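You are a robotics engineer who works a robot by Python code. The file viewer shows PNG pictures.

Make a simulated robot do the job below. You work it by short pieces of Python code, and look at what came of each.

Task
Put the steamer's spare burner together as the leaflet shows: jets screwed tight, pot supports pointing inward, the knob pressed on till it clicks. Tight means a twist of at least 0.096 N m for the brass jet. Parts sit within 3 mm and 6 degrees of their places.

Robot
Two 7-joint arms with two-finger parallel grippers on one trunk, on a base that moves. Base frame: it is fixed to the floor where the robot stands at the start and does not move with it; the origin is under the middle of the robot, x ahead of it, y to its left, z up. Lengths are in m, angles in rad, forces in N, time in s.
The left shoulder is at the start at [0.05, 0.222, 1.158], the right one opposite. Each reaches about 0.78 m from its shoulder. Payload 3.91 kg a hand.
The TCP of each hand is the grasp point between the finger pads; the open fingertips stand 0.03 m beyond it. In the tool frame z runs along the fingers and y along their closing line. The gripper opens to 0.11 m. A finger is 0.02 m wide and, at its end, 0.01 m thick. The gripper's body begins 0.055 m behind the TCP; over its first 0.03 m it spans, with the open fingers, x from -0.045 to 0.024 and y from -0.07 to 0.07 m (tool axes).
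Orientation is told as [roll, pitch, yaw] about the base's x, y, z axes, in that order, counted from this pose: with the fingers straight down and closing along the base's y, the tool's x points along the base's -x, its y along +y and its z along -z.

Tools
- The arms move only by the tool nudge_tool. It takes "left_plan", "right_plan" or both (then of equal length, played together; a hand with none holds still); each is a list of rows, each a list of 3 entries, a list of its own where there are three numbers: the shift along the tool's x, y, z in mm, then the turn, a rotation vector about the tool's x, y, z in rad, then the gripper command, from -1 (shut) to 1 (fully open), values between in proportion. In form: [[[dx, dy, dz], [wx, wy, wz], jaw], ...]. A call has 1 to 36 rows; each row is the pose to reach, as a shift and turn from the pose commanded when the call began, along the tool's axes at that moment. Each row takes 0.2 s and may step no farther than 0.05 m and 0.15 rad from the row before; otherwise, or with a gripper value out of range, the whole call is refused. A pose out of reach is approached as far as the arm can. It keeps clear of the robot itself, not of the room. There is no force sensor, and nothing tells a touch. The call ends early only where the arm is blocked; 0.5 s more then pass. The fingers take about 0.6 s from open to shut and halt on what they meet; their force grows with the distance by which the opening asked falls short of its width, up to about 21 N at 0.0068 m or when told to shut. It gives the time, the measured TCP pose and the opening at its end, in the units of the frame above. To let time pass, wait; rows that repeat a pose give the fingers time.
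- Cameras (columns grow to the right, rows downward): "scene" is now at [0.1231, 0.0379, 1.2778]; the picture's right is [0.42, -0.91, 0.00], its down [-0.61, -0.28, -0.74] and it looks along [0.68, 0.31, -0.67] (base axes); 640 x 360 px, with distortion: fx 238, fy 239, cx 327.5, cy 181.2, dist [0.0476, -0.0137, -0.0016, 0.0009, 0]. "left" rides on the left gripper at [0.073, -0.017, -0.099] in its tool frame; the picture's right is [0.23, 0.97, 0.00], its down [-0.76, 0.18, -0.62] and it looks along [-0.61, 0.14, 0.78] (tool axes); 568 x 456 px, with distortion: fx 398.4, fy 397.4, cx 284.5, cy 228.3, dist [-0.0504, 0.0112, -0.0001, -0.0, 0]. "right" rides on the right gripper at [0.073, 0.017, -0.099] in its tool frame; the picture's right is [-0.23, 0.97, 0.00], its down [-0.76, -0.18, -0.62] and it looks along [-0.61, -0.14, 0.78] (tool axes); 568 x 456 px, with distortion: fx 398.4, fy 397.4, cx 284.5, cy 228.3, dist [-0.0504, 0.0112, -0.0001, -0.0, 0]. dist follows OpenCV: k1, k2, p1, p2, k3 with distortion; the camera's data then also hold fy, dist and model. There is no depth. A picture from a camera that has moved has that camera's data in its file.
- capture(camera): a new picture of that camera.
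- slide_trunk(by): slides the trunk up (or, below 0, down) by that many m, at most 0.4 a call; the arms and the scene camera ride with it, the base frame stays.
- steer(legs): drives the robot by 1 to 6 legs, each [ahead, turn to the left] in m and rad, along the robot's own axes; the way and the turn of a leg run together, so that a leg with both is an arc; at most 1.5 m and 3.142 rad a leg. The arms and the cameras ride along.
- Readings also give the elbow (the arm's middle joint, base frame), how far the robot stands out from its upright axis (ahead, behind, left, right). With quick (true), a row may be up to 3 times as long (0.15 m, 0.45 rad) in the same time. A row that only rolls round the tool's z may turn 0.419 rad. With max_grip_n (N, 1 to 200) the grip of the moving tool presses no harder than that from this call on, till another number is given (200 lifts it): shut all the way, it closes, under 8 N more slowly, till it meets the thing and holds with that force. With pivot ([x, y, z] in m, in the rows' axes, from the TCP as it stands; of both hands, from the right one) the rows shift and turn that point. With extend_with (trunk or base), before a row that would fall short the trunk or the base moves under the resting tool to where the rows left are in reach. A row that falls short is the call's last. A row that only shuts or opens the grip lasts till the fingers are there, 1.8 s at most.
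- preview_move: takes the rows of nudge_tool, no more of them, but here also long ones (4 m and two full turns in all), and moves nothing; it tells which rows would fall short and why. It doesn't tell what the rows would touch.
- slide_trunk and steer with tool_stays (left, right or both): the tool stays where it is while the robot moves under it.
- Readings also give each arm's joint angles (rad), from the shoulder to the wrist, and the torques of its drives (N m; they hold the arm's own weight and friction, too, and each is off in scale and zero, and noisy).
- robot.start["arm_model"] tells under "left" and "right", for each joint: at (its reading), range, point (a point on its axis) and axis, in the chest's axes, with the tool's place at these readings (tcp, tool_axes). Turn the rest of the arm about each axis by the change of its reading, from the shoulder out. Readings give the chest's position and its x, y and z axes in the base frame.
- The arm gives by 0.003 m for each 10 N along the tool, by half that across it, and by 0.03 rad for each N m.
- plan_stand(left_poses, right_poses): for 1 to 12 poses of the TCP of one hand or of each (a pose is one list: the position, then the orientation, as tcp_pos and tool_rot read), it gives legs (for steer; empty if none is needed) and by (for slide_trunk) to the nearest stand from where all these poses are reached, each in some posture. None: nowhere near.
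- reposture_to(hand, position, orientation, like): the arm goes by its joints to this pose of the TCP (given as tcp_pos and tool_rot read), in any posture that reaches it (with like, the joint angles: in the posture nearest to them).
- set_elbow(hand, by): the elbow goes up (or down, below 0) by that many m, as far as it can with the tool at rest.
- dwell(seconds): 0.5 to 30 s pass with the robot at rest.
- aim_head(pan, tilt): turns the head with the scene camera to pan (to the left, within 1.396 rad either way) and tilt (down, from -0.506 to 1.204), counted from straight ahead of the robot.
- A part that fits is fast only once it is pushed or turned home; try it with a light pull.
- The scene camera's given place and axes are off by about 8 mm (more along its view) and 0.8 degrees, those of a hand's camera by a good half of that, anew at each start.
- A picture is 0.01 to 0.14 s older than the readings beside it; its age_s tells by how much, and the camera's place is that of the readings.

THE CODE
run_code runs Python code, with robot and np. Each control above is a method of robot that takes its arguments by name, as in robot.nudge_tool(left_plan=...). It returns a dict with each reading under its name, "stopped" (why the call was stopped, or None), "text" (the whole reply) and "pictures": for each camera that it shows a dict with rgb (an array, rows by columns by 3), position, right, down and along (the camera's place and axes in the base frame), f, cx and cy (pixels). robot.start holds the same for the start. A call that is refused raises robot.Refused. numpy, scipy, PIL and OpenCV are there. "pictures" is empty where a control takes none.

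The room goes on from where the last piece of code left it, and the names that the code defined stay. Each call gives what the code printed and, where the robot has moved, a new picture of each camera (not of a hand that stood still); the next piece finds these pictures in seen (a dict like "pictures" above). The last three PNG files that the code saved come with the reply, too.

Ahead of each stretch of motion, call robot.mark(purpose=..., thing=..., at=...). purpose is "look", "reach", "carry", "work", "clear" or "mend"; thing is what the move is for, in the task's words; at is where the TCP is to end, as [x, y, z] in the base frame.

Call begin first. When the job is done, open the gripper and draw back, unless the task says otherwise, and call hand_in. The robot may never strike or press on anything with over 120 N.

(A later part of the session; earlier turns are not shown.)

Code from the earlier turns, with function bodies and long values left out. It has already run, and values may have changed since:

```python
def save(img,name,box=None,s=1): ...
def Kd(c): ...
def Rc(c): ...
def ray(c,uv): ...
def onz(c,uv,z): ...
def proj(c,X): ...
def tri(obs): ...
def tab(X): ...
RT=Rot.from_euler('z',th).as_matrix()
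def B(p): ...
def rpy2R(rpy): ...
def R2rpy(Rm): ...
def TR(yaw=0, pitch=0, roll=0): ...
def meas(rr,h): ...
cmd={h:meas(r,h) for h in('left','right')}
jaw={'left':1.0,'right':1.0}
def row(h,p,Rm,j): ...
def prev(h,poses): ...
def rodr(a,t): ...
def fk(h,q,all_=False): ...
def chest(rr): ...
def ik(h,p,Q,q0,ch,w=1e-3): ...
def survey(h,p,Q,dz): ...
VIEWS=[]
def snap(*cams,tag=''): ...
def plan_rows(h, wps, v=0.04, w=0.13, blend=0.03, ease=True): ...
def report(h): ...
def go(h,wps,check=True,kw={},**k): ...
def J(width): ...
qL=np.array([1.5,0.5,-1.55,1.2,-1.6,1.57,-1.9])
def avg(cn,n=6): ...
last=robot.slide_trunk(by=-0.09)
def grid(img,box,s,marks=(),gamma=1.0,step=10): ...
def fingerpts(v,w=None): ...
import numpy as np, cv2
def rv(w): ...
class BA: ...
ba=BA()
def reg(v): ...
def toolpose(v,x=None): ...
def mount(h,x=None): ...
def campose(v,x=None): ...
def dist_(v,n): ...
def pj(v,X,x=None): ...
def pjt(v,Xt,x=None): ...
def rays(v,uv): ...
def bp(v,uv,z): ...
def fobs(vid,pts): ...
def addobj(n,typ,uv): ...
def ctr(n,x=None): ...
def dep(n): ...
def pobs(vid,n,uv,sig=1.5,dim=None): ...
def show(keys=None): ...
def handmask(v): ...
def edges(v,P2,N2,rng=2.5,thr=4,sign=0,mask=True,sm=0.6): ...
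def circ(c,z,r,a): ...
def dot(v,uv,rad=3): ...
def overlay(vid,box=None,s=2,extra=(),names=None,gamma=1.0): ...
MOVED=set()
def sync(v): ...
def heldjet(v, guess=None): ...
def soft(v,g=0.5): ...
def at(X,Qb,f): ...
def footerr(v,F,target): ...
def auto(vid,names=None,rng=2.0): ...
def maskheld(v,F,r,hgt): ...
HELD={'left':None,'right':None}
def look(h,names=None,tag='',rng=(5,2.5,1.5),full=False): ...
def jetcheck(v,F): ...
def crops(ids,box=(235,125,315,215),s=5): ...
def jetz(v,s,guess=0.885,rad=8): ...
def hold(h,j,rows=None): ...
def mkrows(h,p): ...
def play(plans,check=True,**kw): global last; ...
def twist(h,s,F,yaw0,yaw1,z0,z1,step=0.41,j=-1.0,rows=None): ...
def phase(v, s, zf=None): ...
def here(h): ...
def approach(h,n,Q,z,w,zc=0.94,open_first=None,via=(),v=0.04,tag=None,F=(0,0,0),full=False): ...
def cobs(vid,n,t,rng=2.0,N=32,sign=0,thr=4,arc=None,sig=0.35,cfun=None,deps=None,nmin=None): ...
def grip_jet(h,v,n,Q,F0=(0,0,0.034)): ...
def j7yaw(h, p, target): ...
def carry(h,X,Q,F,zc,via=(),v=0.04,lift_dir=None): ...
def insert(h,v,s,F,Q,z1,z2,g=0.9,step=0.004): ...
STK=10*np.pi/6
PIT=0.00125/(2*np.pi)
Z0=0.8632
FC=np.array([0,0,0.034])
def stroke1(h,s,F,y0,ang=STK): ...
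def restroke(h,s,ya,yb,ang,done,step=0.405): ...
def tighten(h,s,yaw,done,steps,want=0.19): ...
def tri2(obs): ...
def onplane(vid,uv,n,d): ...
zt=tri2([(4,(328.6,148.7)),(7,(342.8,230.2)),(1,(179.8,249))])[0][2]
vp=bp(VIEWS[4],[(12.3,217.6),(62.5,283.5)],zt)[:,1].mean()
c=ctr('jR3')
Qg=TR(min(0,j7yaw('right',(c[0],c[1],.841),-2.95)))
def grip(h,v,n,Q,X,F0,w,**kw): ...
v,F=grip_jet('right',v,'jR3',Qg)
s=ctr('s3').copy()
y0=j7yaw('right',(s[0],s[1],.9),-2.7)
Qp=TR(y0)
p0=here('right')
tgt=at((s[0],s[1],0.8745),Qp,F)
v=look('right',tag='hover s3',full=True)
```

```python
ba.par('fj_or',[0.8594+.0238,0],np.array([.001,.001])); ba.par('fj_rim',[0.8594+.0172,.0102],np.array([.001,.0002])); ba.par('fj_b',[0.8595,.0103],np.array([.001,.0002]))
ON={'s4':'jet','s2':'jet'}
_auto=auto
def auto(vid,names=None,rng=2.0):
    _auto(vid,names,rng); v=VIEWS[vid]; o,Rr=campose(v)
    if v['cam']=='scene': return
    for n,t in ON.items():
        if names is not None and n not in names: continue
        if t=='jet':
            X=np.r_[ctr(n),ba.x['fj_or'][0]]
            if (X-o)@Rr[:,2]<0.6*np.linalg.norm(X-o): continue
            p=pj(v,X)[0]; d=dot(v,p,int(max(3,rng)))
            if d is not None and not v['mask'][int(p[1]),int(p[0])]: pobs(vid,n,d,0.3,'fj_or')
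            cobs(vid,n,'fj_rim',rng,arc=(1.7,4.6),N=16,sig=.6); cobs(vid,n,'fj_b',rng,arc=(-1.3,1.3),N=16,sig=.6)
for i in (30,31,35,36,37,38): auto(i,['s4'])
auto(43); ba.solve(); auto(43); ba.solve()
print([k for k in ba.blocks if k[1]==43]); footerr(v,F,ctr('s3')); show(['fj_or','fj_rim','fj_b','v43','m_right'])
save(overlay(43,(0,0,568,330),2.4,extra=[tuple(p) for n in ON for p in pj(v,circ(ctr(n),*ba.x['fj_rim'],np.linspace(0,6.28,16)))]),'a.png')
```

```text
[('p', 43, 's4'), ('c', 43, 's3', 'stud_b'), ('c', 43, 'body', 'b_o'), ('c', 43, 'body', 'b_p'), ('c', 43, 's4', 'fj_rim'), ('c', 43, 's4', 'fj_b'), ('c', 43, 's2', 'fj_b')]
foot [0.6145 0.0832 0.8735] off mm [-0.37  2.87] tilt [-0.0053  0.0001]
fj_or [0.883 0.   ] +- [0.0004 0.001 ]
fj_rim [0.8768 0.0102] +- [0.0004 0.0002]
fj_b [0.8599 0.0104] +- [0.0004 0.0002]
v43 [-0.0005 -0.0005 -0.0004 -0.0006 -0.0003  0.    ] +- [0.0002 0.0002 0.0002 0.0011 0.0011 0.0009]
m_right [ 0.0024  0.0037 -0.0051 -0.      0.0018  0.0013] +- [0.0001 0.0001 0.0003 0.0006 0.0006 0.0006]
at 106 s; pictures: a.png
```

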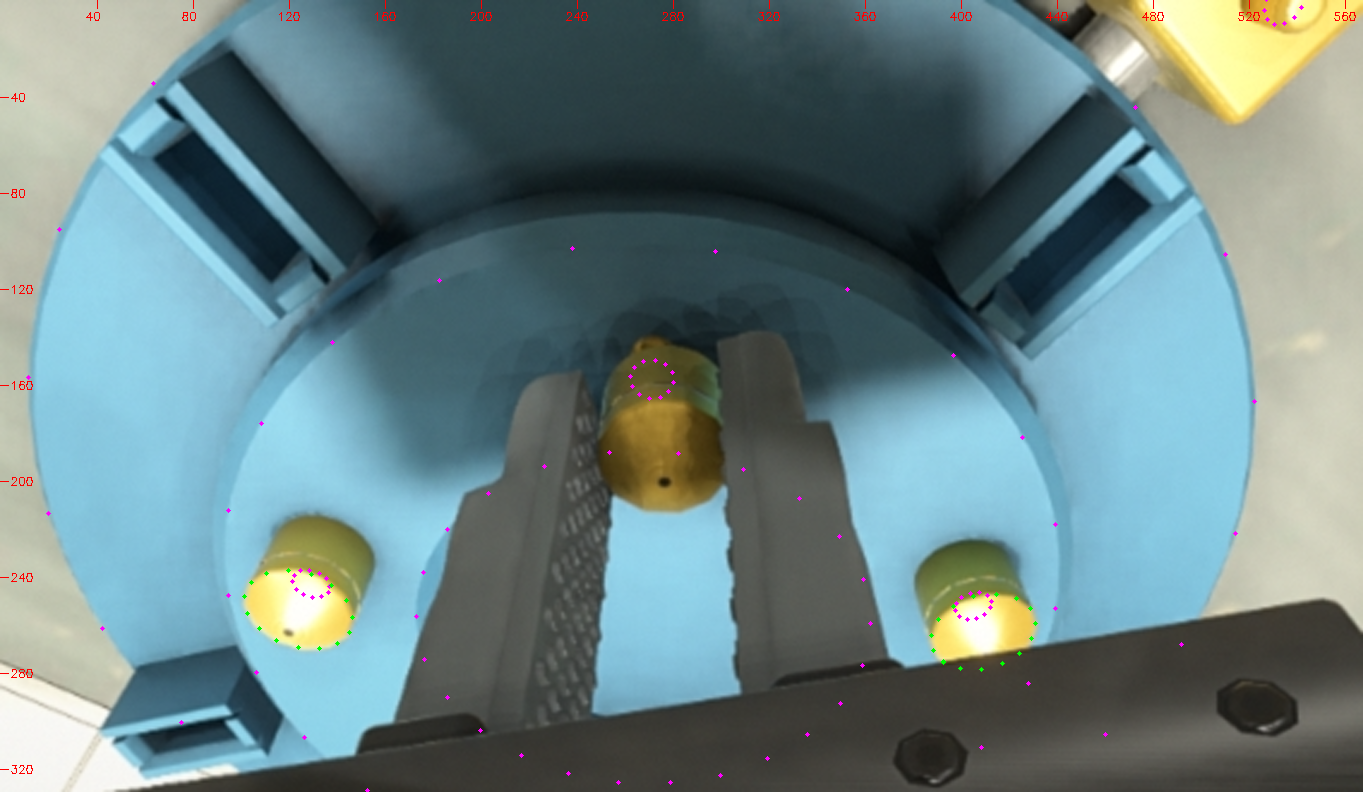

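```python
s=ctr('s3').copy(); MOVED.add('s3')
insert('right',v,s,F,Qp,0.8720,0.8615,g=0.85)
v=look('right',tag='on s3'); footerr(v,F,s); jetcheck(v,F); print(jetz(v,s))
```

```text
right t 107.6 tcp [0.6129 0.0788 0.8992] err mm [-0.9 -0.2  2.6] rot err [-0.001 -0.007  0.004] w 0.0202 
   q [1.511, 0.318, -1.433, 1.679, -1.62, 1.695, -2.698] tq [12.15, -0.56, 4.0, 0.11, 0.36, -0.23, -0.02] chest z 1.0678 stopped None
view 44 pose [0.6136 0.079  0.8986] d [ 0.8  0.4 -0.1  0.1 -0.  -0.2] vs cmd [-0.3 -0.1  1.9] [-0.0002 -0.0055  0.0037] n 6
foot [0.6148 0.0802 0.8634] off mm [-0.08 -0.13] tilt [ 0.0055 -0.0002]
orifice px [276.3795 200.47  ] shift [ 0.0629 -0.1924]
(np.float64(0.86296), array([-0.03,  0.04]))
at 108 s; pictures: scene, right
```

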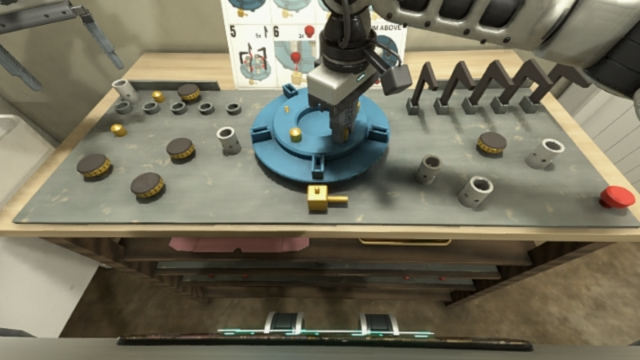

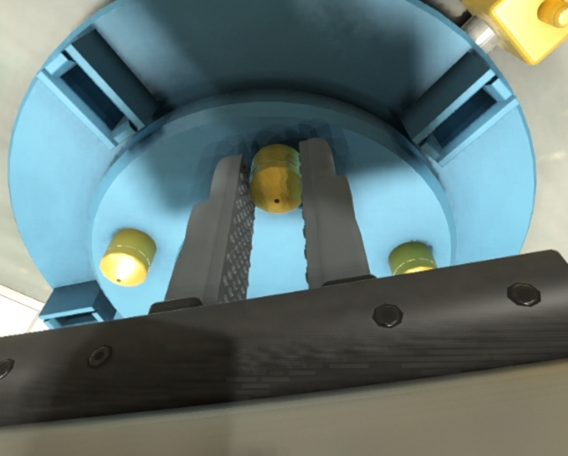

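```python
def restroke(h,s,ya,yb,ang,done,slow=0.0):
    z=Z0-done*PIT; HELD[h]=(FC,0.0108,0.022); z1=z-ang*PIT-0.0002
    rows=hold(h,J(0.031)); rows+=twist(h,s,FC,ya,yb,z,z,0.405,J(0.031),rows); rows+=hold(h,-1,rows)
    rows+=twist(h,s,FC,yb,yb-ang+slow,z,z1,0.405,-1,rows)
    if slow: rows+=twist(h,s,FC,yb-ang+slow,yb-ang,z1,z1,0.15,-1,rows)
    play({h:rows}); v=look(h,tag='stroke'); footerr(v,FC,s); zz=jetz(v,s); print('>>> turned',round(done+ang,2),'expect',round(z-ang*PIT,5),zz,phase(v,s)); return v,zz[0]
v,z=stroke1('right',s,F,y0)
assert z<0.8627
restroke('right',s,y0-STK,y0,STK,STK)
restroke('right',s,y0-STK,y0,STK,2*STK)
done=18.8; v,z=restroke('right',s,y0-STK,y0,done-3*STK,3*STK,slow=0.6); yaw=y0-(done-3*STK)
```

```text
right t 110.7 tcp [0.6156 0.0788 0.8982] err mm [ 0.1 -0.   2.1] rot err [-0.001 -0.001 -0.001] w 0.0202 
   q [1.485, 0.314, -1.4, 1.672, -1.641, 1.723, 2.534] tq [13.44, 1.07, 4.78, 1.15, 0.53, 0.44, 0.03] chest z 1.0675 stopped None
view 45 pose [0.6154 0.0787 0.8975] d [ 0.2  0.1 -0.   0.1 -0.5 -0.2] vs cmd [-0.  -0.1  1.4] [-0.0002 -0.0008 -0.0017] n 6
foot [0.6149 0.0802 0.8624] off mm [ 0.02 -0.13] tilt [ 0.0008 -0.0002]
(np.float64(0.86214), array([-0.08, -0.01])) (2.3, 0.116)
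right t 117.9 tcp [0.6152 0.0794 0.8973] err mm [ 0.4 -1.   2.4] rot err [-0.004 -0.007  0.005] w 0.0202 
   q [1.47, 0.309, -1.388, 1.674, -1.66, 1.735, 2.531] tq [14.07, -0.79, 5.4, 0.97, 0.53, -0.09, 0.04] chest z 1.0675 stopped None
view 46 pose [0.6152 0.079  0.8959] d [ 0.5  0.  -0.7  0.4 -0.4 -0.6] vs cmd [ 0.3 -1.3  1. ] [-0.0027 -0.0065  0.004 ] n 6
foot [0.6154 0.0789 0.8619] off mm [ 0.54 -1.43] tilt [ 0.0065 -0.0027]
>>> turned 10.47 expect 0.86112 (np.float64(0.86095), array([-0.08, -0.01])) (1.6, 0.132)
right t 124.8 tcp [0.6151 0.0783 0.8955] err mm [ 0.2 -2.   1.6] rot err [ 0.    -0.003 -0.   ] w 0.0202 
   q [1.461, 0.307, -1.381, 1.674, -1.665, 1.737, 2.536] tq [14.53, 0.16, 5.88, 1.59, 0.65, 0.01, 0.04] chest z 1.0675 stopped None
view 47 pose [0.6149 0.0797 0.8948] d [-0.1  1.  -0.1  0.3 -0.6 -0.3] vs cmd [ 0.1 -0.6  1. ] [ 0.0001 -0.0036 -0.0003] n 6
foot [0.6151 0.0797 0.8608] off mm [ 0.22 -0.63] tilt [0.0036 0.0001]
>>> turned 15.71 expect 0.86007 (np.float64(0.85999), array([-0.04, -0.  ])) (1.8, 0.107)
right t 131.5 tcp [0.6138 0.0793 0.8947] err mm [-1.  -1.   1.4] rot err [-0.001 -0.     0.001] w 0.0197 
   q [1.496, 0.316, -1.424, 1.676, -1.632, 1.702, 0.391] tq [15.53, 0.51, 5.1, -0.08, -0.14, -0.12, 0.06] chest z 1.0675 stopped None
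view 48 pose [0.614  0.0793 0.8942] d [-0.4 -0.2 -0.3 -0.2  0.4  0.6] vs cmd [-0.8 -1.1  0.9] [-0.0027 -0.0006  0.0012] n 8
foot [0.614  0.0792 0.8602] off mm [-0.83 -1.14] tilt [ 0.0006 -0.0027]
>>> turned 18.8 expect 0.85946 (np.float64(0.85921), array([-0.1 ,  0.11])) (10.5, 0.148)
at 131 s; pictures: scene, right
```

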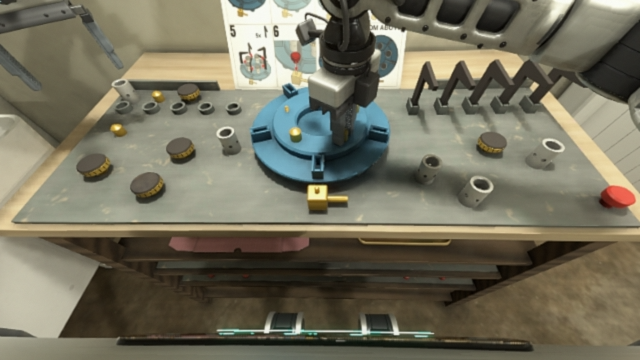

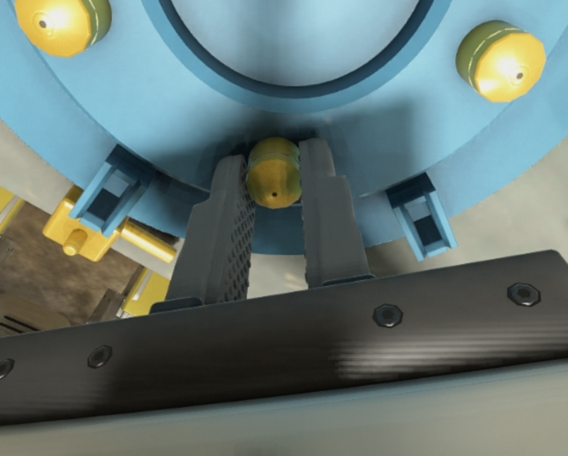

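```python
yaw,done,v=tighten('right',s,yaw,done,[0.15,0.1,0.08],0.21)
```

```text
right t 132.2 tcp [0.6136 0.0793 0.8946] err mm [-1.2 -1.   1.3] rot err [-0.002 -0.001  0.007] w 0.0197 
   q [1.494, 0.316, -1.422, 1.676, -1.632, 1.703, 0.536] tq [14.31, 0.45, 5.46, 0.16, -0.06, -0.09, 0.2] chest z 1.0675 stopped None
view 49 pose [0.6138 0.0792 0.8941] d [ 0.5 -0.  -0.6  0.2  0.5  1.2] vs cmd [-1.  -1.2  0.8] [-0.0021  0.0006  0.0078] n 8
>>> turned 18.95 torque 0.2 (np.float64(0.85923), array([ 0.05, -0.08])) (12.7, 0.122)
right t 132.7 tcp [0.6134 0.0794 0.8946] err mm [-1.4 -1.   1.3] rot err [-0.001  0.002  0.007] w 0.0197 
   q [1.492, 0.314, -1.421, 1.676, -1.632, 1.705, 0.635] tq [14.41, 0.1, 5.49, 0.16, -0.08, -0.06, 0.22] chest z 1.0675 stopped None
view 50 pose [0.6135 0.0794 0.894 ] d [ 0.3  0.  -0.7 -0.6  0.3 -0.2] vs cmd [-1.4 -0.9  0.7] [-0.0036  0.0014  0.0077] n 9
>>> turned 19.05 torque 0.22 (np.float64(0.85925), array([-0.09,  0.19])) (12.6, 0.088)
at 133 s; pictures: scene, right
```

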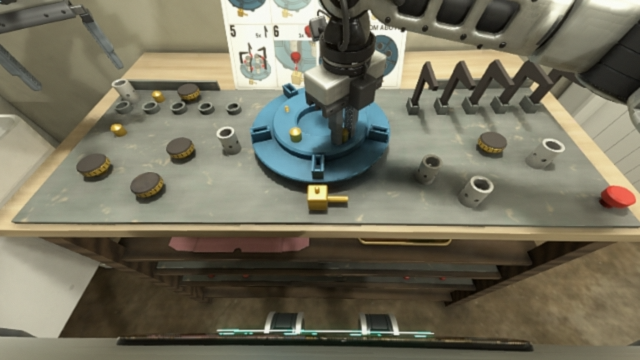

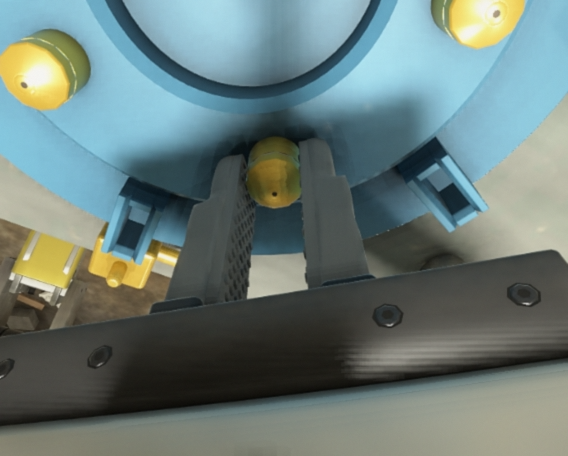

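```python
ON['s3']='jet'
print(tri2([(4,(349.3,225.3)),(1,(244,278.5)),(11,(32.5,212))]))
print(tri2([(1,(285,285)),(11,(103.5,259.5)),(12,(93,281))]))
print('cap icon',tri2([(11,(66,299)),(12,(52.5,322))]))
for vid in(5,8): print(vid,pj(VIEWS[vid],[[.85,-.075,.807],[.92,-.075,1.0],[.87,-.075,1.0]]))
save(np.hstack([grid(VIEWS[5]['rgb'],(340,0,420,125),7),grid(VIEWS[8]['rgb'],(340,0,420,125),7)]),'a.png')
print(ctr('s0'),ctr('s1'))
```

```text
(array([ 0.8504, -0.0721,  0.801 ]), [0.4, 0.1, 0.5])
(array([ 0.8583, -0.013 ,  0.8191]), [0.2, 0.5, 0.3])
cap icon (array([ 0.8887, -0.0297,  0.8388]), [0.1, 0.1])
5 [[393.3779 116.7773]
 [407.2078  29.008 ]
 [411.0254  39.3763]]
8 [[401.0489  87.8139]
 [419.2472 -21.5225]
 [424.4385 -12.5372]]
[0.7413 0.1219] [0.6927 0.1883]
at 133 s; pictures: a.png
```

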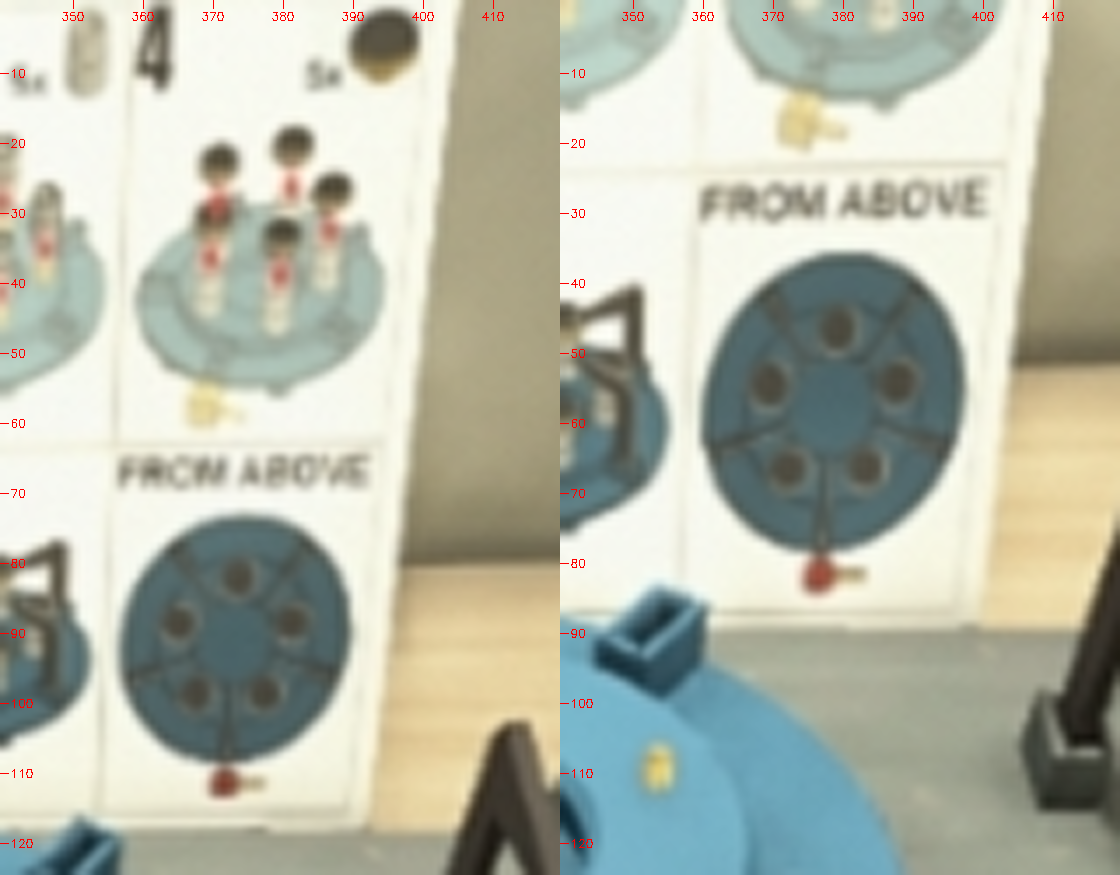

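```python
def approach_rows(h,n,Q,z,w,zc=0.94,open_first=None,via=(),v=0.04,F=(0,0,0)):
    c=ctr(n); p0=here(h); rows=[]
    if open_first is not None: jaw[h]=J(open_first); rows=hold(h,jaw[h])
    tgt=at((c[0],c[1],z),Q,F); up=tgt-RT.T@Q[:,2]*max(zc-tgt[2],0.0)
    wps=[]
    if p0[2]<zc-0.005: wps.append((p0-RT.T@cmd[h][1][:,2]*(zc-p0[2]),cmd[h][1],jaw[h]))
    wps+=list(via)
    if up[2]>tgt[2]+0.003: wps.append((up,Q,J(w)))
    wps.append((tgt,Q,J(w)))
    return rows+plan_rows(h,wps,v=[v]*(len(wps)-1)+[0.025 if len(wps)>1 else v])
HELD['right']=None
c=ctr('jL1'); QgL=TR(1.3)
robot.mark(purpose="reach",thing="brass jet",at=list(B((c[0],c[1],0.841))))
rr=approach_rows('right','tR1',TR(-0.3),0.895,0.048,open_first=0.032)
rl=approach_rows('left','jL1',QgL,0.870,0.036,zc=0.92,v=0.02)
print(len(rr),len(rl))
play({'right':rr,'left':rl})
vR=look('right',tag='pre tR1'); v=look('left',tag='pre jL1',full=True,rng=(6,3,1.5)); show(['m_left','jL1'])
save(overlay(v['id'],(0,0,568,340),2.4),'a.png')
```

```text
22 9
right t 137.6 tcp [ 0.5673 -0.0725  0.8945] err mm [ 0.5 -1.7 -0.5] rot err [-0.002  0.002  0.002] w 0.0479 
   q [1.405, 0.857, -1.335, 2.1, -1.609, 1.721, -1.611] tq [12.24, 0.6, 4.72, 0.1, 0.17, -0.08, 0.07] chest z 1.0743 stopped None
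left t 137.6 tcp [0.6773 0.5462 0.872 ] err mm [-2.5 -1.4  2. ] rot err [-0.001  0.002 -0.003] w 0.0363 
   q [1.48, 1.1, -1.475, 1.286, -1.613, 1.574, -1.667] tq [11.77, 1.16, 6.72, 0.34, -0.05, -0.05, 0.04] chest z 1.0743 stopped None
view 51 pose [ 0.5661 -0.0726  0.8952] d [-0.4 -0.4  0.1 -0.3 -0.1  0.9] vs cmd [-0.7 -1.9  0.2] [-0.0015  0.0009  0.0032] n 5
view 52 pose [0.6792 0.5462 0.8712] d [ 0.3  0.1 -0.7  0.1  0.4 -0.3] vs cmd [-0.6 -1.4  1.2] [-0.0012  0.0031 -0.0034] n 9
m_left [-0.002  -0.0049  0.0039 -0.0019  0.0058  0.0007] +- [0.0003 0.0003 0.0004 0.0014 0.0014 0.001 ]
jL1 [0.6798 0.5477] +- [0.0003 0.0004]
at 138 s; pictures: scene, right, left, a.png
```

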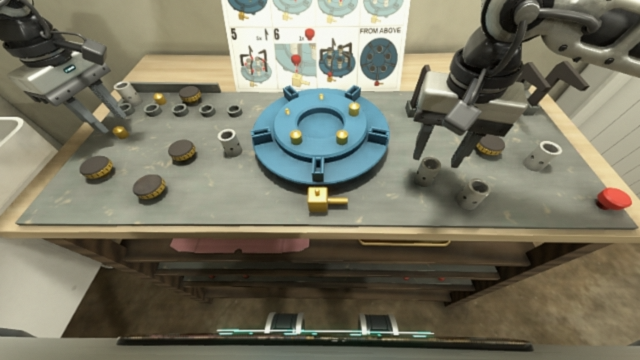

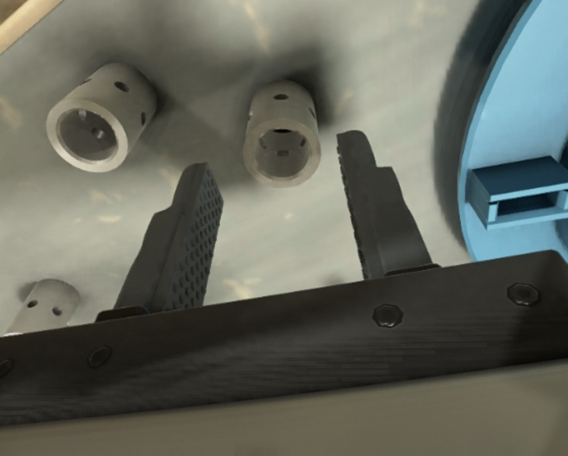

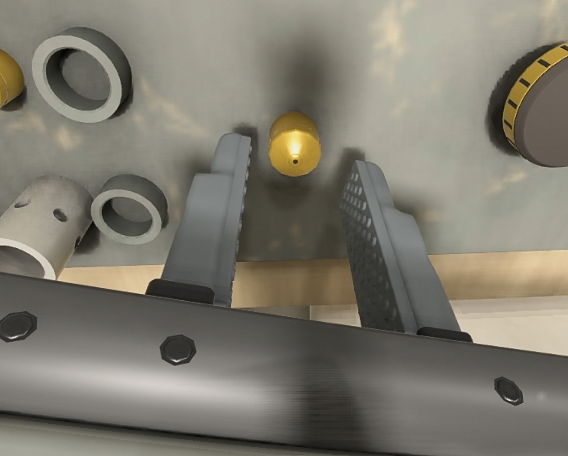

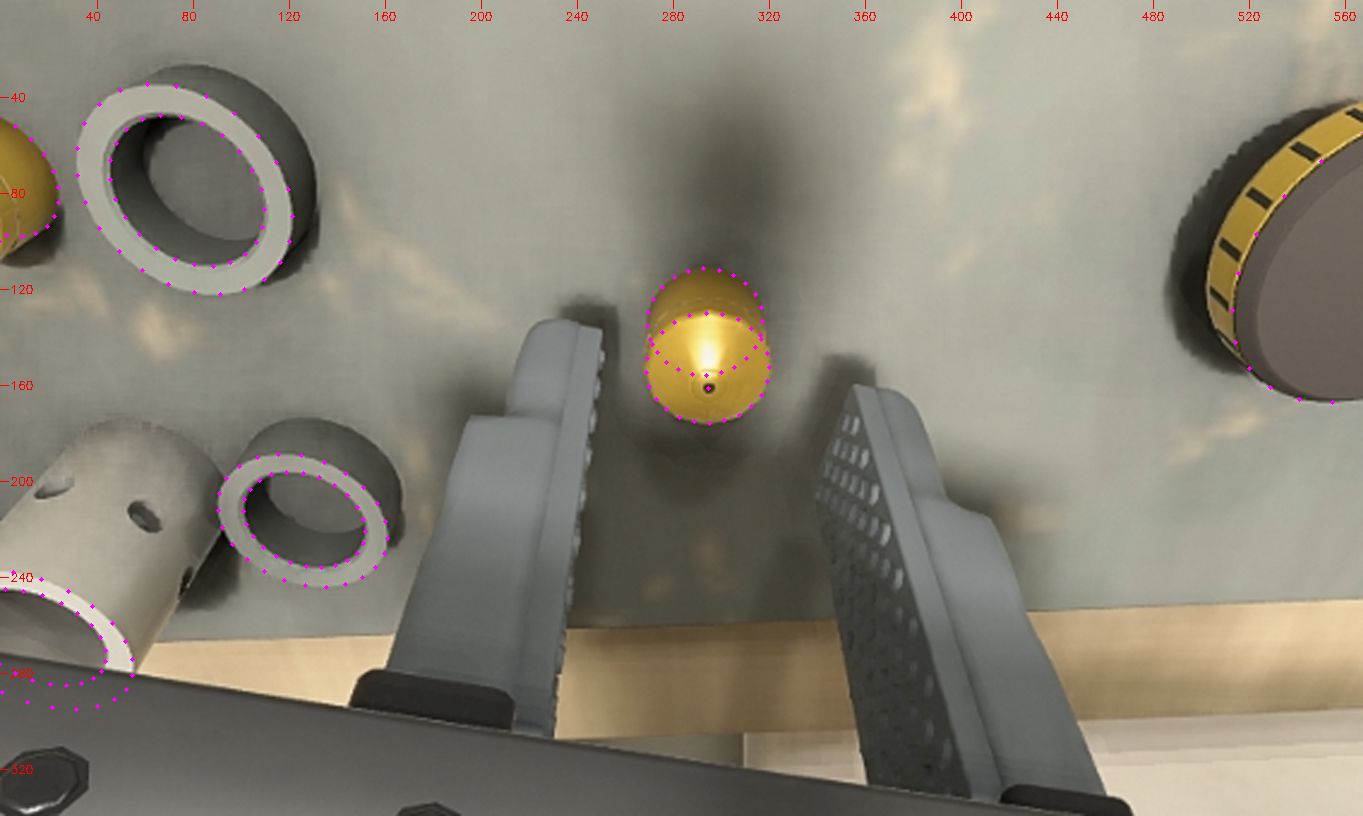

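```python
ph=phase(v,ctr('jL1'),ba.x['jet_b'][0]); print(ph)
QgL=TR(1.3+np.radians(ph[0]-15))
soft(v,0.7)
v,F=grip_jet('left',v,'jL1',QgL)
assert 0.019<last['left_gripper_width']<0.021
s=ctr('s1').copy(); yend=j7yaw('left',(s[0],s[1],.9),-2.8); y0=yend+7*np.pi/6; print(yend,y0); Qp=TR(y0)
soft(v); robot.mark(purpose="carry",thing="brass jet",at=list(B(at((s[0],s[1],0.863),Qp,F))))
carry('left',(s[0],s[1],0.8755),Qp,F,0.94)
v=look('left',tag='hover s1',full=True); footerr(v,F,ctr('s1')); jetcheck(v,F); show(['m_left'])
save(overlay(v['id'],(0,0,568,340),2.4),'a.png')
```

```text
(12.4, 0.115)
left t 139.1 tcp [0.6785 0.549  0.8404] err mm [-1.3  1.4 -0.9] rot err [-0.002 -0.003  0.001] w 0.0197 
   q [1.417, 1.1, -1.487, 1.276, -1.623, 1.496, -1.716] tq [11.68, 2.27, 6.69, 0.16, -0.01, -0.04, 0.06] chest z 1.0743 stopped None
view 53 pose [0.6789 0.5487 0.8402] d [-0.8  0.1 -0.4  0.1  0.1 -0.2] vs cmd [-0.9  1.1 -1.1] [-0.0013 -0.0036  0.0022] n 4
foot in tool [0.0013 0.0001 0.0329] moved mm [-1.2 -0.2]
-0.6703303734481021 2.9948610557399897
left t 143.3 tcp [0.6914 0.1881 0.9057] err mm [ 0.  -0.4 -2.7] rot err [ 0.006 -0.002  0.003] w 0.0197 
   q [1.571, 0.401, -1.485, 1.424, -1.588, 1.658, 0.871] tq [14.97, 0.74, 6.97, 0.32, -0.11, -0.04, 0.09] chest z 1.07 stopped None
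view 54 pose [0.6922 0.1878 0.9056] d [-0.8 -0.3 -0.1  0.4  0.4  0.2] vs cmd [ 0.8 -0.8 -2.8] [ 0.005  -0.0021  0.0024] n 11
foot [0.6935 0.1877 0.8727] off mm [ 0.75 -0.61] tilt [0.0021 0.005 ]
orifice px [299.4865 201.1151] shift [-0.9517 -0.6471]
m_left [-0.002  -0.0048  0.0041 -0.0027  0.0052  0.0005] +- [0.0002 0.0002 0.0004 0.0011 0.0011 0.0008]
at 143 s; pictures: scene, left, a.png
```

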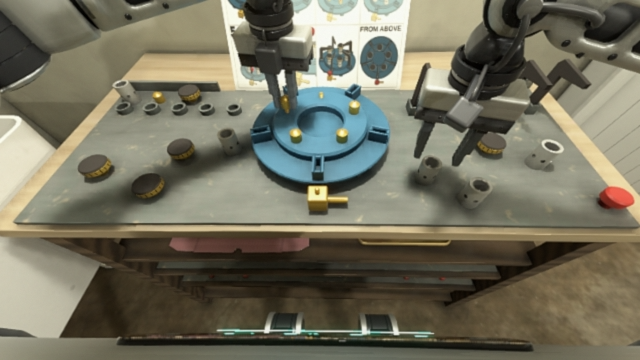

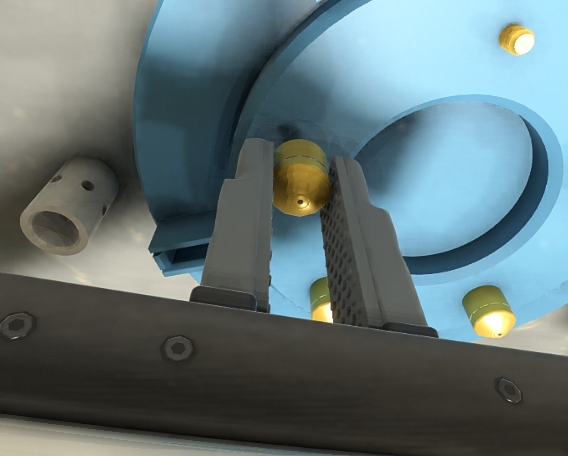

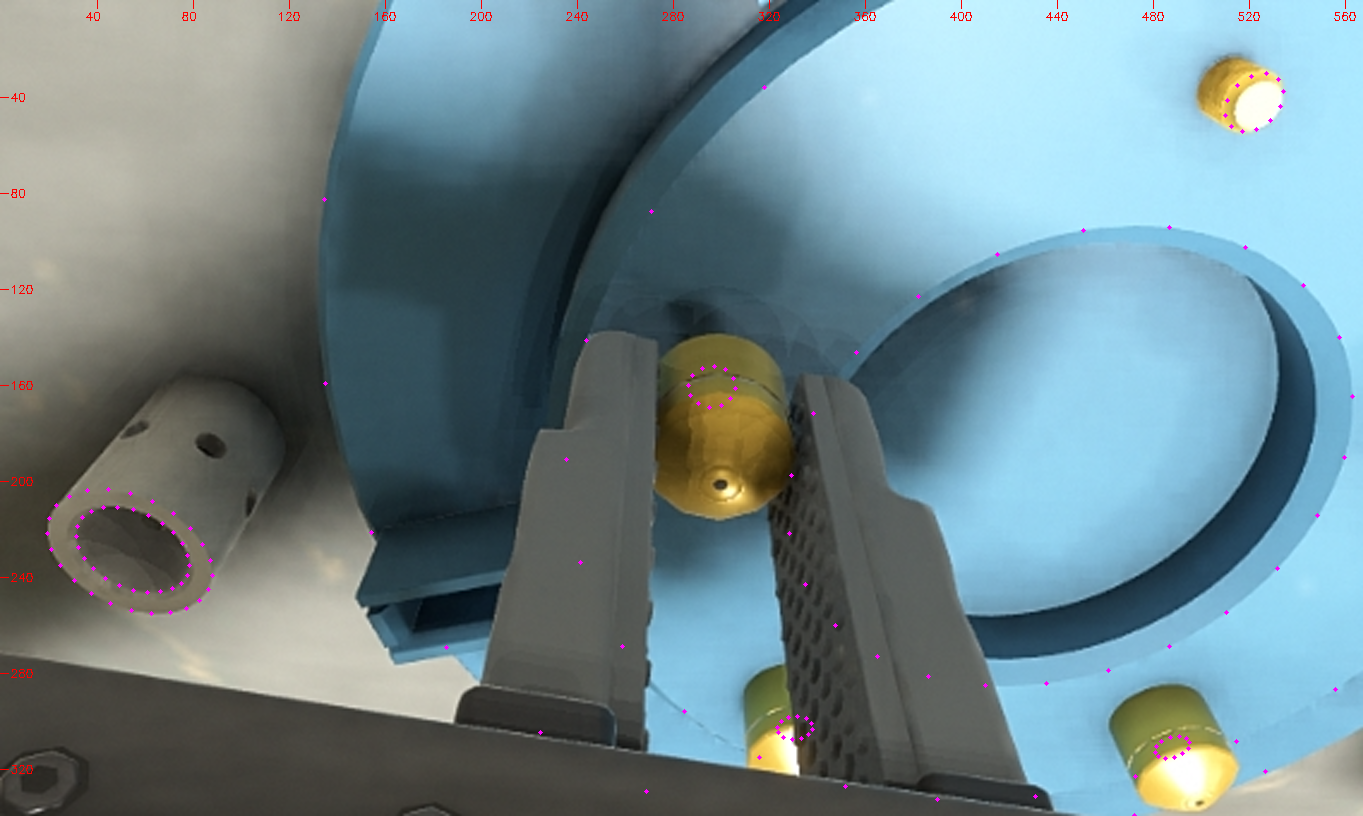

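```python
def refit_jet(v,F,ax=np.array([0,0,1.])):
    top=F-0.0238*ax; d=dot(v,pjt(v,top)[0],8); a,b=mount(v['cam']); r_=b@rays(v,d)[0]
    X=a+r_*((top-a)@ax)/(r_@ax); return X+0.0238*ax
F=refit_jet(v,F); print(F); footerr(v,F,ctr('s1'))
s=ctr('s1').copy(); MOVED.add('s1')
insert('left',v,s,F,Qp,0.8715,0.8615,g=0.75)
v=look('left',tag='on s1'); footerr(v,F,s); jetcheck(v,F); print(jetz(v,s))
```

```text
[ 0.0015 -0.0003  0.0329]
foot [0.6937 0.188  0.8727] off mm [ 0.97 -0.28] tilt [0.0021 0.005 ]
left t 144.4 tcp [0.6902 0.1887 0.8974] err mm [-1.   0.4  3. ] rot err [-0.002 -0.001  0.001] w 0.0197 
   q [1.552, 0.407, -1.491, 1.426, -1.597, 1.641, 0.866] tq [13.96, 0.06, 5.52, -0.5, -0.54, -0.45, 0.02] chest z 1.0694 stopped None
view 55 pose [0.6916 0.1885 0.8963] d [-0.2 -0.4 -0.5  0.7  0.  -0.1] vs cmd [0.3 0.3 1.9] [-0.0019 -0.0004  0.0019] n 10
foot [0.6931 0.1885 0.8634] off mm [0.31 0.19] tilt [ 0.0004 -0.0019]
orifice px [299.5778 201.2123] shift [0.0913 0.0972]
(np.float64(0.86295), array([-0.03,  0.16]))
at 144 s; pictures: scene, left
```

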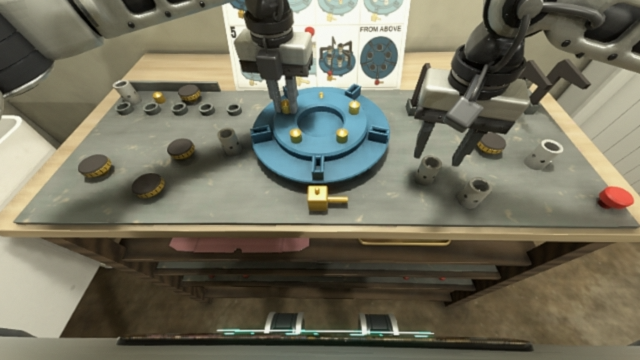

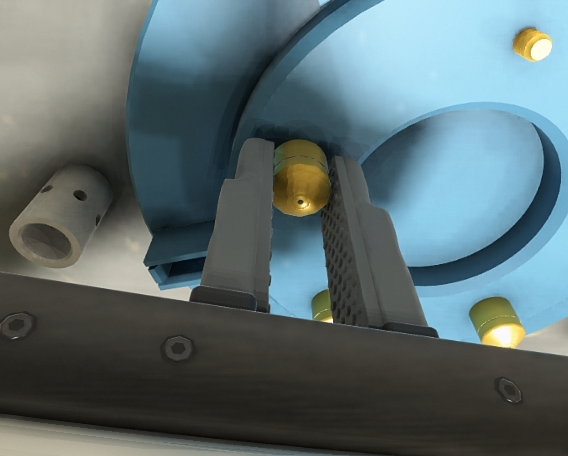

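```python
A1=7*np.pi/6
v,z=stroke1('left',s,F,y0,A1)
assert z<0.8628
yb=yend+STK
restroke('left',s,yend,yb,STK,A1)
restroke('left',s,yend,yb,STK,A1+STK)
done=18.7; v,z=restroke('left',s,yend,yb,done-A1-2*STK,A1+2*STK,slow=0.45); yaw=yb-(done-A1-2*STK)
```

```text
left t 146.9 tcp [0.6955 0.1859 0.8967] err mm [ 1.4 -1.7  2.5] rot err [ 0.     0.005 -0.005] w 0.0197 
   q [1.557, 0.396, -1.499, 1.405, -1.592, 1.637, -2.813] tq [14.1, 0.58, 6.34, -0.56, -0.49, -0.31, 0.0] chest z 1.0693 stopped None
view 56 pose [0.6939 0.1876 0.8955] d [-0.8  0.4 -0.7 -0.  -0.3  0.1] vs cmd [-0.2 -0.   1.4] [ 0.0005  0.004  -0.0039] n 5
foot [0.6925 0.1883 0.8627] off mm [-0.32  0.  ] tilt [-0.004   0.0005]
(np.float64(0.86248), array([-0.01, -0.02])) (16.7, 0.162)
left t 153.7 tcp [0.6916 0.1897 0.8962] err mm [-1.2  1.4  1. ] rot err [ 0.004  0.008 -0.001] w 0.0197 
   q [1.564, 0.401, -1.513, 1.414, -1.581, 1.632, -2.806] tq [15.72, 0.48, 7.12, 0.0, -0.5, -0.75, -0.01] chest z 1.0725 stopped None
view 57 pose [0.6917 0.1893 0.896 ] d [-0.8 -0.8  0.  -0.2  0.   0.2] vs cmd [-1.   1.   0.7] [ 0.0043  0.0075 -0.0003] n 5
foot [0.6915 0.1894 0.862 ] off mm [-1.3   1.12] tilt [-0.0075  0.0043]
>>> turned 8.9 expect 0.86143 (np.float64(0.86141), array([0.  , 0.01])) (17.2, 0.092)
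left t 160.6 tcp [0.6934 0.1899 0.8959] err mm [0.6 1.6 1.7] rot err [ 0.003  0.002 -0.005] w 0.0197 
   q [1.541, 0.403, -1.499, 1.421, -1.606, 1.627, -2.806] tq [15.67, 1.06, 6.84, -0.58, -0.52, -0.34, 0.02] chest z 1.0774 stopped None
view 58 pose [0.6923 0.1889 0.8949] d [-1.4 -1.  -0.1 -0.6  0.2  0.5] vs cmd [-0.5  0.6  0.7] [ 0.0019  0.0021 -0.0035] n 5
foot [0.6922 0.1889 0.8609] off mm [-0.55  0.63] tilt [-0.0021  0.0019]
>>> turned 14.14 expect 0.86039 (np.float64(0.86084), array([0.03, 0.09])) (17.6, 0.108)
left t 167.7 tcp [0.6924 0.1882 0.8943] err mm [-0.4 -0.1  1. ] rot err [-0.002  0.007  0.002] w 0.0197 
   q [1.548, 0.403, -1.508, 1.414, -1.592, 1.625, -2.133] tq [16.42, 0.69, 7.26, -0.96, -0.93, -0.58, -0.11] chest z 1.0756 stopped None
view 59 pose [0.6921 0.1884 0.8938] d [-1.1 -0.1 -0.6 -0.5  0.3 -0.1] vs cmd [-0.7  0.1  0.6] [-0.0021  0.0083  0.0024] n 9
foot [0.6918 0.1883 0.8598] off mm [-0.97  0.03] tilt [-0.0083 -0.0021]
>>> turned 18.7 expect 0.85948 (np.float64(0.8597), array([-0.01,  0.03])) (18.0, 0.13)
at 168 s; pictures: scene, left
```

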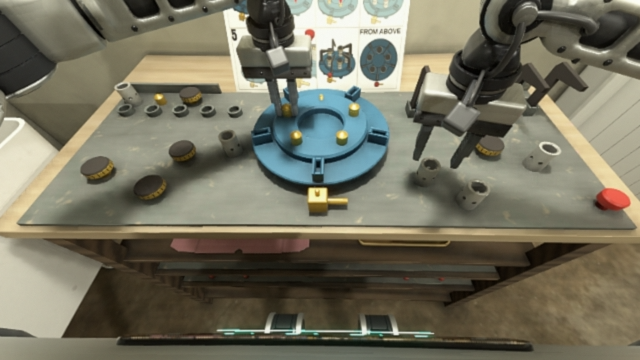

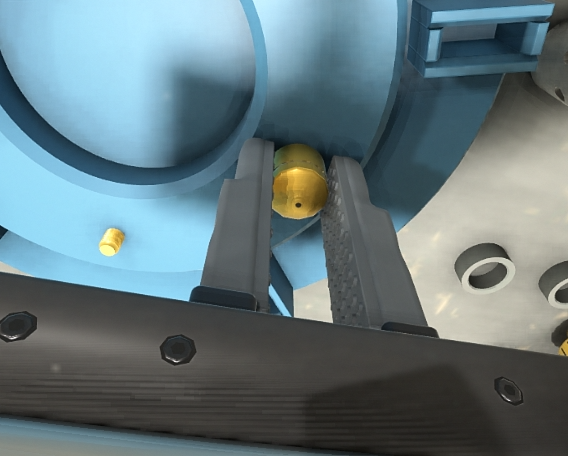

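```python
yaw,done,v=tighten('left',s,yaw,done,[0.2,0.1],0.165)
```

```text
left t 168.4 tcp [0.6927 0.1882 0.8943] err mm [-0.1 -0.1  1. ] rot err [-0.     0.008  0.002] w 0.0198 
   q [1.548, 0.401, -1.508, 1.414, -1.593, 1.625, -2.332] tq [16.04, 1.11, 7.09, 0.05, -0.64, -0.47, -0.09] chest z 1.0756 stopped None
view 60 pose [0.6924 0.1885 0.8938] d [ 0.   0.2  0.1 -1.2 -0.1 -0.1] vs cmd [-0.4  0.2  0.5] [-0.0001  0.0082  0.0021] n 7
>>> turned 18.9 torque 0.09 (np.float64(0.85966), array([-0.  ,  0.04])) (19.6, 0.161)
left t 169.0 tcp [0.6931 0.1873 0.8948] err mm [ 0.4 -1.   1.5] rot err [-0.     0.002  0.004] w 0.0199 
   q [1.55, 0.403, -1.51, 1.417, -1.597, 1.621, -2.428] tq [15.46, 0.99, 6.98, 0.27, -0.25, 0.0, -0.15] chest z 1.0756 stopped None
view 61 pose [0.6931 0.1884 0.8938] d [-0.8  0.  -0.6 -1.4  0.5  0.7] vs cmd [0.3 0.1 0.5] [-0.0007  0.0021  0.0056] n 7
>>> turned 19.0 torque 0.15 (np.float64(0.85952), array([-0.  ,  0.01])) (22.7, 0.195)
at 169 s; pictures: scene, left
```

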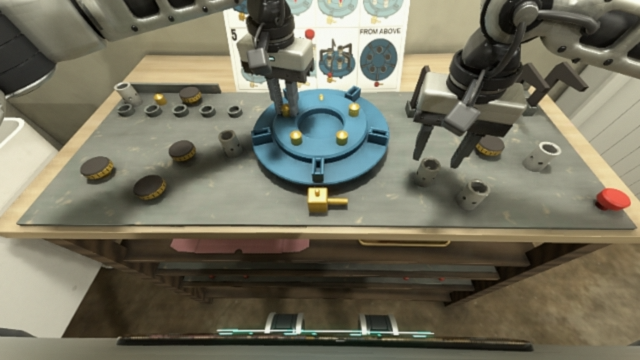

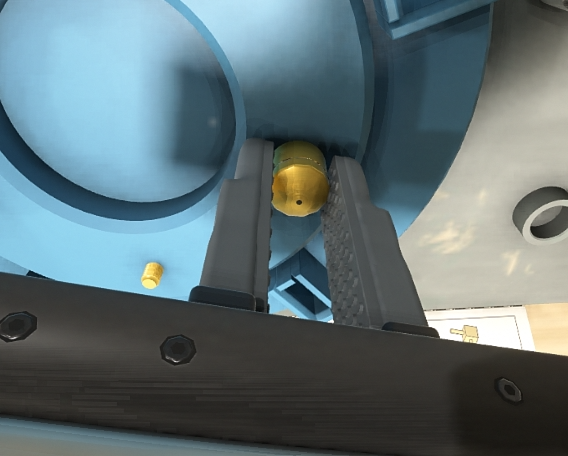

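```python
yaw,done,v=tighten('left',s,yaw,done,[0.45,0.07],0.165)
```

```text
left t 170.2 tcp [0.6926 0.1892 0.8944] err mm [-0.2  0.9  1.1] rot err [-0.005  0.002  0.002] w 0.0199 
   q [1.548, 0.407, -1.508, 1.421, -1.595, 1.618, -2.878] tq [15.46, 0.52, 6.9, -0.52, -0.56, -0.15, -0.16] chest z 1.0756 stopped None
view 62 pose [0.6924 0.1891 0.8939] d [-0.6 -0.7 -0.2 -0.6  0.1 -0.2] vs cmd [-0.4  0.7  0.7] [-0.005   0.0012  0.0031] n 7
>>> turned 19.45 torque 0.16 (np.float64(0.85955), array([0.03, 0.06])) (21.6, 0.164)
left t 170.8 tcp [0.693  0.1888 0.8944] err mm [0.2 0.5 1.1] rot err [-0.006  0.001  0.005] w 0.0202 
   q [1.548, 0.405, -1.508, 1.419, -1.595, 1.618, -2.948] tq [14.06, 1.02, 6.0, 0.54, -0.22, 0.0, -0.14] chest z 1.0757 stopped None
view 63 pose [0.6926 0.1887 0.894 ] d [-1.  -0.5 -0.5 -0.6 -0.5 -0.3] vs cmd [-0.1  0.4  0.7] [-0.0052  0.0011  0.0051] n 6
>>> turned 19.52 torque 0.14 (np.float64(0.85941), array([0.01, 0.02])) (23.7, 0.161)
at 171 s; pictures: scene, left
```

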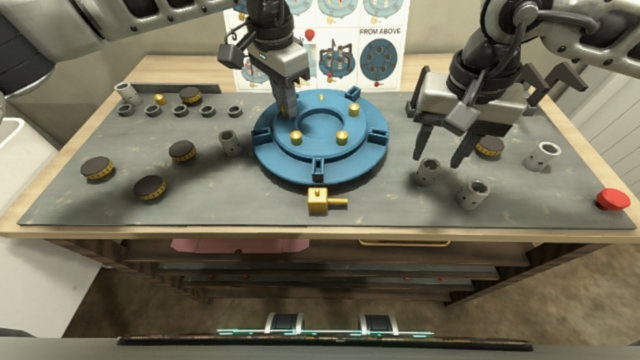

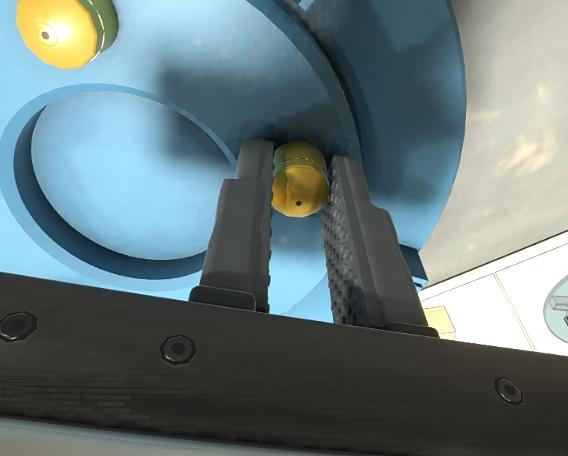

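```python
ON['s1']='jet'; HELD['left']=None
c=ctr('jL2'); PT=0.2; QgL=TR(0.35,PT)
axd=(RT.T@QgL).T@np.array([0,0,-1.]); F0=np.array([0,0,0.024])+0.011*axd; print(axd,F0)
q,e=ik('left',B(at((c[0],c[1],.807),QgL,F0)),QgL,qL,chest(last)); print(q,e)
robot.mark(purpose="reach",thing="brass jet",at=list(B(at((c[0],c[1],.807),QgL,F0))))
jaw['left']=J(0.032); rows=hold('left',jaw['left']); p0=here('left')
g=at((c[0],c[1],.807),QgL,F0); zt_=RT.T@QgL[:,2]
rows+=plan_rows('left',[((p0[0],p0[1],0.94),cmd['left'][1],J(.032)),(g-zt_*0.095,QgL,J(.033)),(g-zt_*0.03,QgL,J(.033))],v=[.035,.04,.022])
play({'left':rows})
v=look('left',tag='pre jL2',full=True); print(phase(v,ctr('jL2'),ba.x['jet_b'][0]))
save(overlay(v['id'],(0,0,568,340),2.4),'a.png')
```

```text
[0.1987 0.     0.9801] [0.0022 0.     0.0348]
[ 1.4728  0.756  -1.5587  0.8723 -1.6816  1.3042 -2.6648] 7.438586691461937e-06
left t 174.6 tcp [0.7858 0.5103 0.8707] err mm [-0.7 -0.7 -0.2] rot err [-0.004  0.002  0.004] w 0.0319 
   q [1.484, 0.791, -1.461, 0.944, -1.74, 1.401, -2.635] tq [14.6, 0.95, 5.54, 0.71, -0.13, -0.22, 0.04] chest z 1.0756 stopped None
view 64 pose [0.7861 0.5108 0.8703] d [-0.2 -0.3 -0.6 -0.5 -0.2 -0. ] vs cmd [-0.4 -0.2 -0.6] [-0.0031  0.0034  0.0051] n 8
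(1.0, 0.146)
at 175 s; pictures: scene, left, a.png
```

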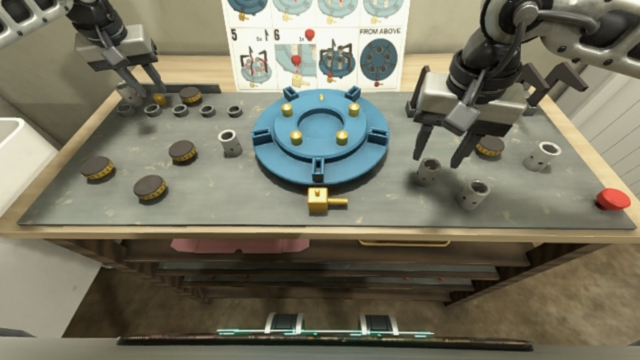

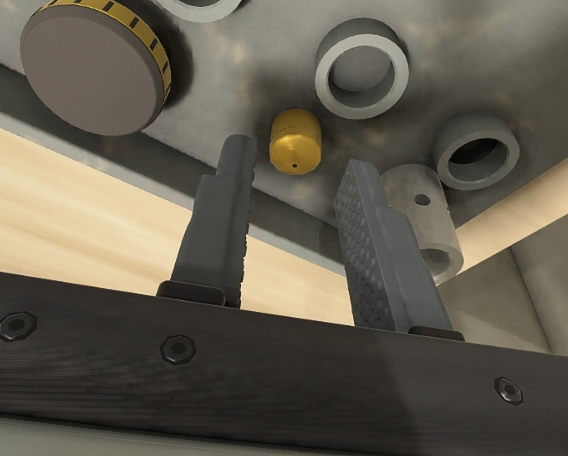

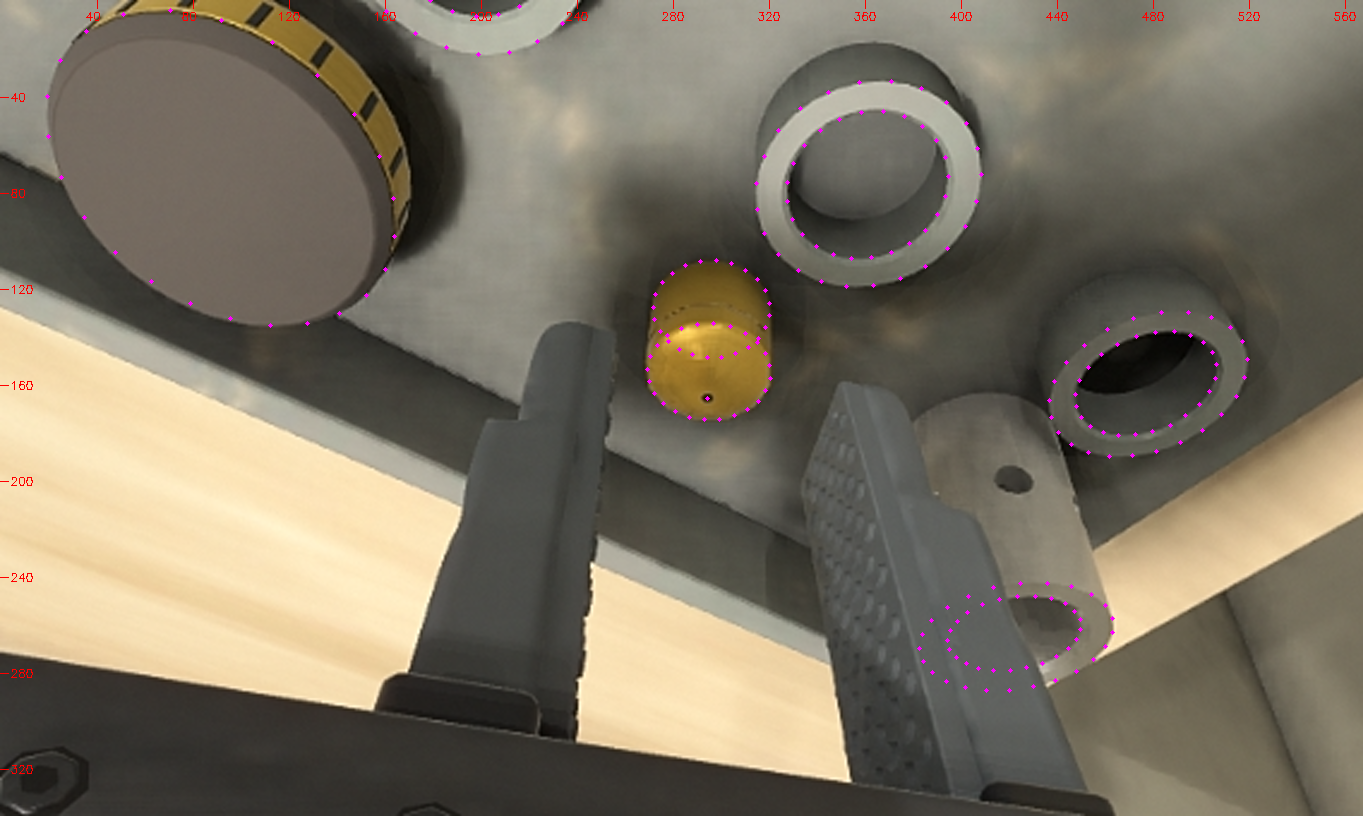

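```python
rail=bp(v,[(20,73),(280,192)],0.807); print(rail)
assert rail[:,0].min()>0.83
soft(v,0.6)
v,F=grip_jet('left',v,'jL2',QgL,F0)
assert 0.019<last['left_gripper_width']<0.021
axj=toolpose(v)[1].T@np.array([0,0,-1.]); print(axj)
s=ctr('s0').copy(); Qp=TR(0.9,PT)
soft(v); robot.mark(purpose="carry",thing="brass jet",at=list(B(at((s[0],s[1],0.863),Qp,F))))
p0=here('left'); tgt=at((s[0],s[1],0.8755),Qp,F)
go('left',[((p0[0]-0.012,p0[1]-0.004,0.935),QgL,-1),((tgt[0],tgt[1],0.945),Qp,-1),(tgt,Qp,-1)],v=[0.03,0.04,0.012],blend=0.025)
v=look('left',tag='hover s0',full=True); F=refit_jet(v,F,axj); print(F); footerr(v,F,ctr('s0')); print(toolpose(v)[1]@axj)
save(overlay(v['id'],(0,0,568,340),2.4),'a.png')
```

```text
[[0.8374 0.4092 0.807 ]
 [0.8328 0.5298 0.807 ]]
left t 176.1 tcp [0.7917 0.5126 0.8434] err mm [-0.6 -0.5  1.3] rot err [ 0.001 -0.001 -0.004] w 0.0205 
   q [1.435, 0.759, -1.468, 0.881, -1.747, 1.337, -2.667] tq [15.17, 1.72, 5.44, 0.65, -0.09, -0.19, 0.07] chest z 1.0756 stopped None
view 65 pose [0.792  0.5137 0.8424] d [-0.3  0.9 -0.5  0.8 -0.7  0.1] vs cmd [-0.3  0.7  0.3] [ 0.0031 -0.001  -0.0025] n 8
foot in tool [ 0.0026 -0.0002  0.035 ] moved mm [-0.5  0.5]
[ 0.2006 -0.0026  0.9797]
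left t 180.0 tcp [0.7384 0.1188 0.9132] err mm [-0.3  0.3  2.8] rot err [-0.001  0.001 -0.005] w 0.0205 
   q [1.611, 0.056, -1.536, 1.047, -1.745, 1.682, -1.276] tq [15.69, 0.94, 5.85, 0.26, -0.24, -0.06, 0.1] chest z 1.0716 stopped None
view 66 pose [0.7383 0.1189 0.9127] d [-0.  -0.3 -0.3 -0.3  0.1 -1.1] vs cmd [-0.4  0.3  2.4] [-0.0009  0.0015 -0.0054] n 10
[ 0.0026 -0.0002  0.035 ]
foot [0.7411 0.1221 0.8779] off mm [-0.43  0.27] tilt [0.1229 0.1541]
[-0.0007 -0.0041 -1.    ]
at 180 s; pictures: scene, left, a.png
```

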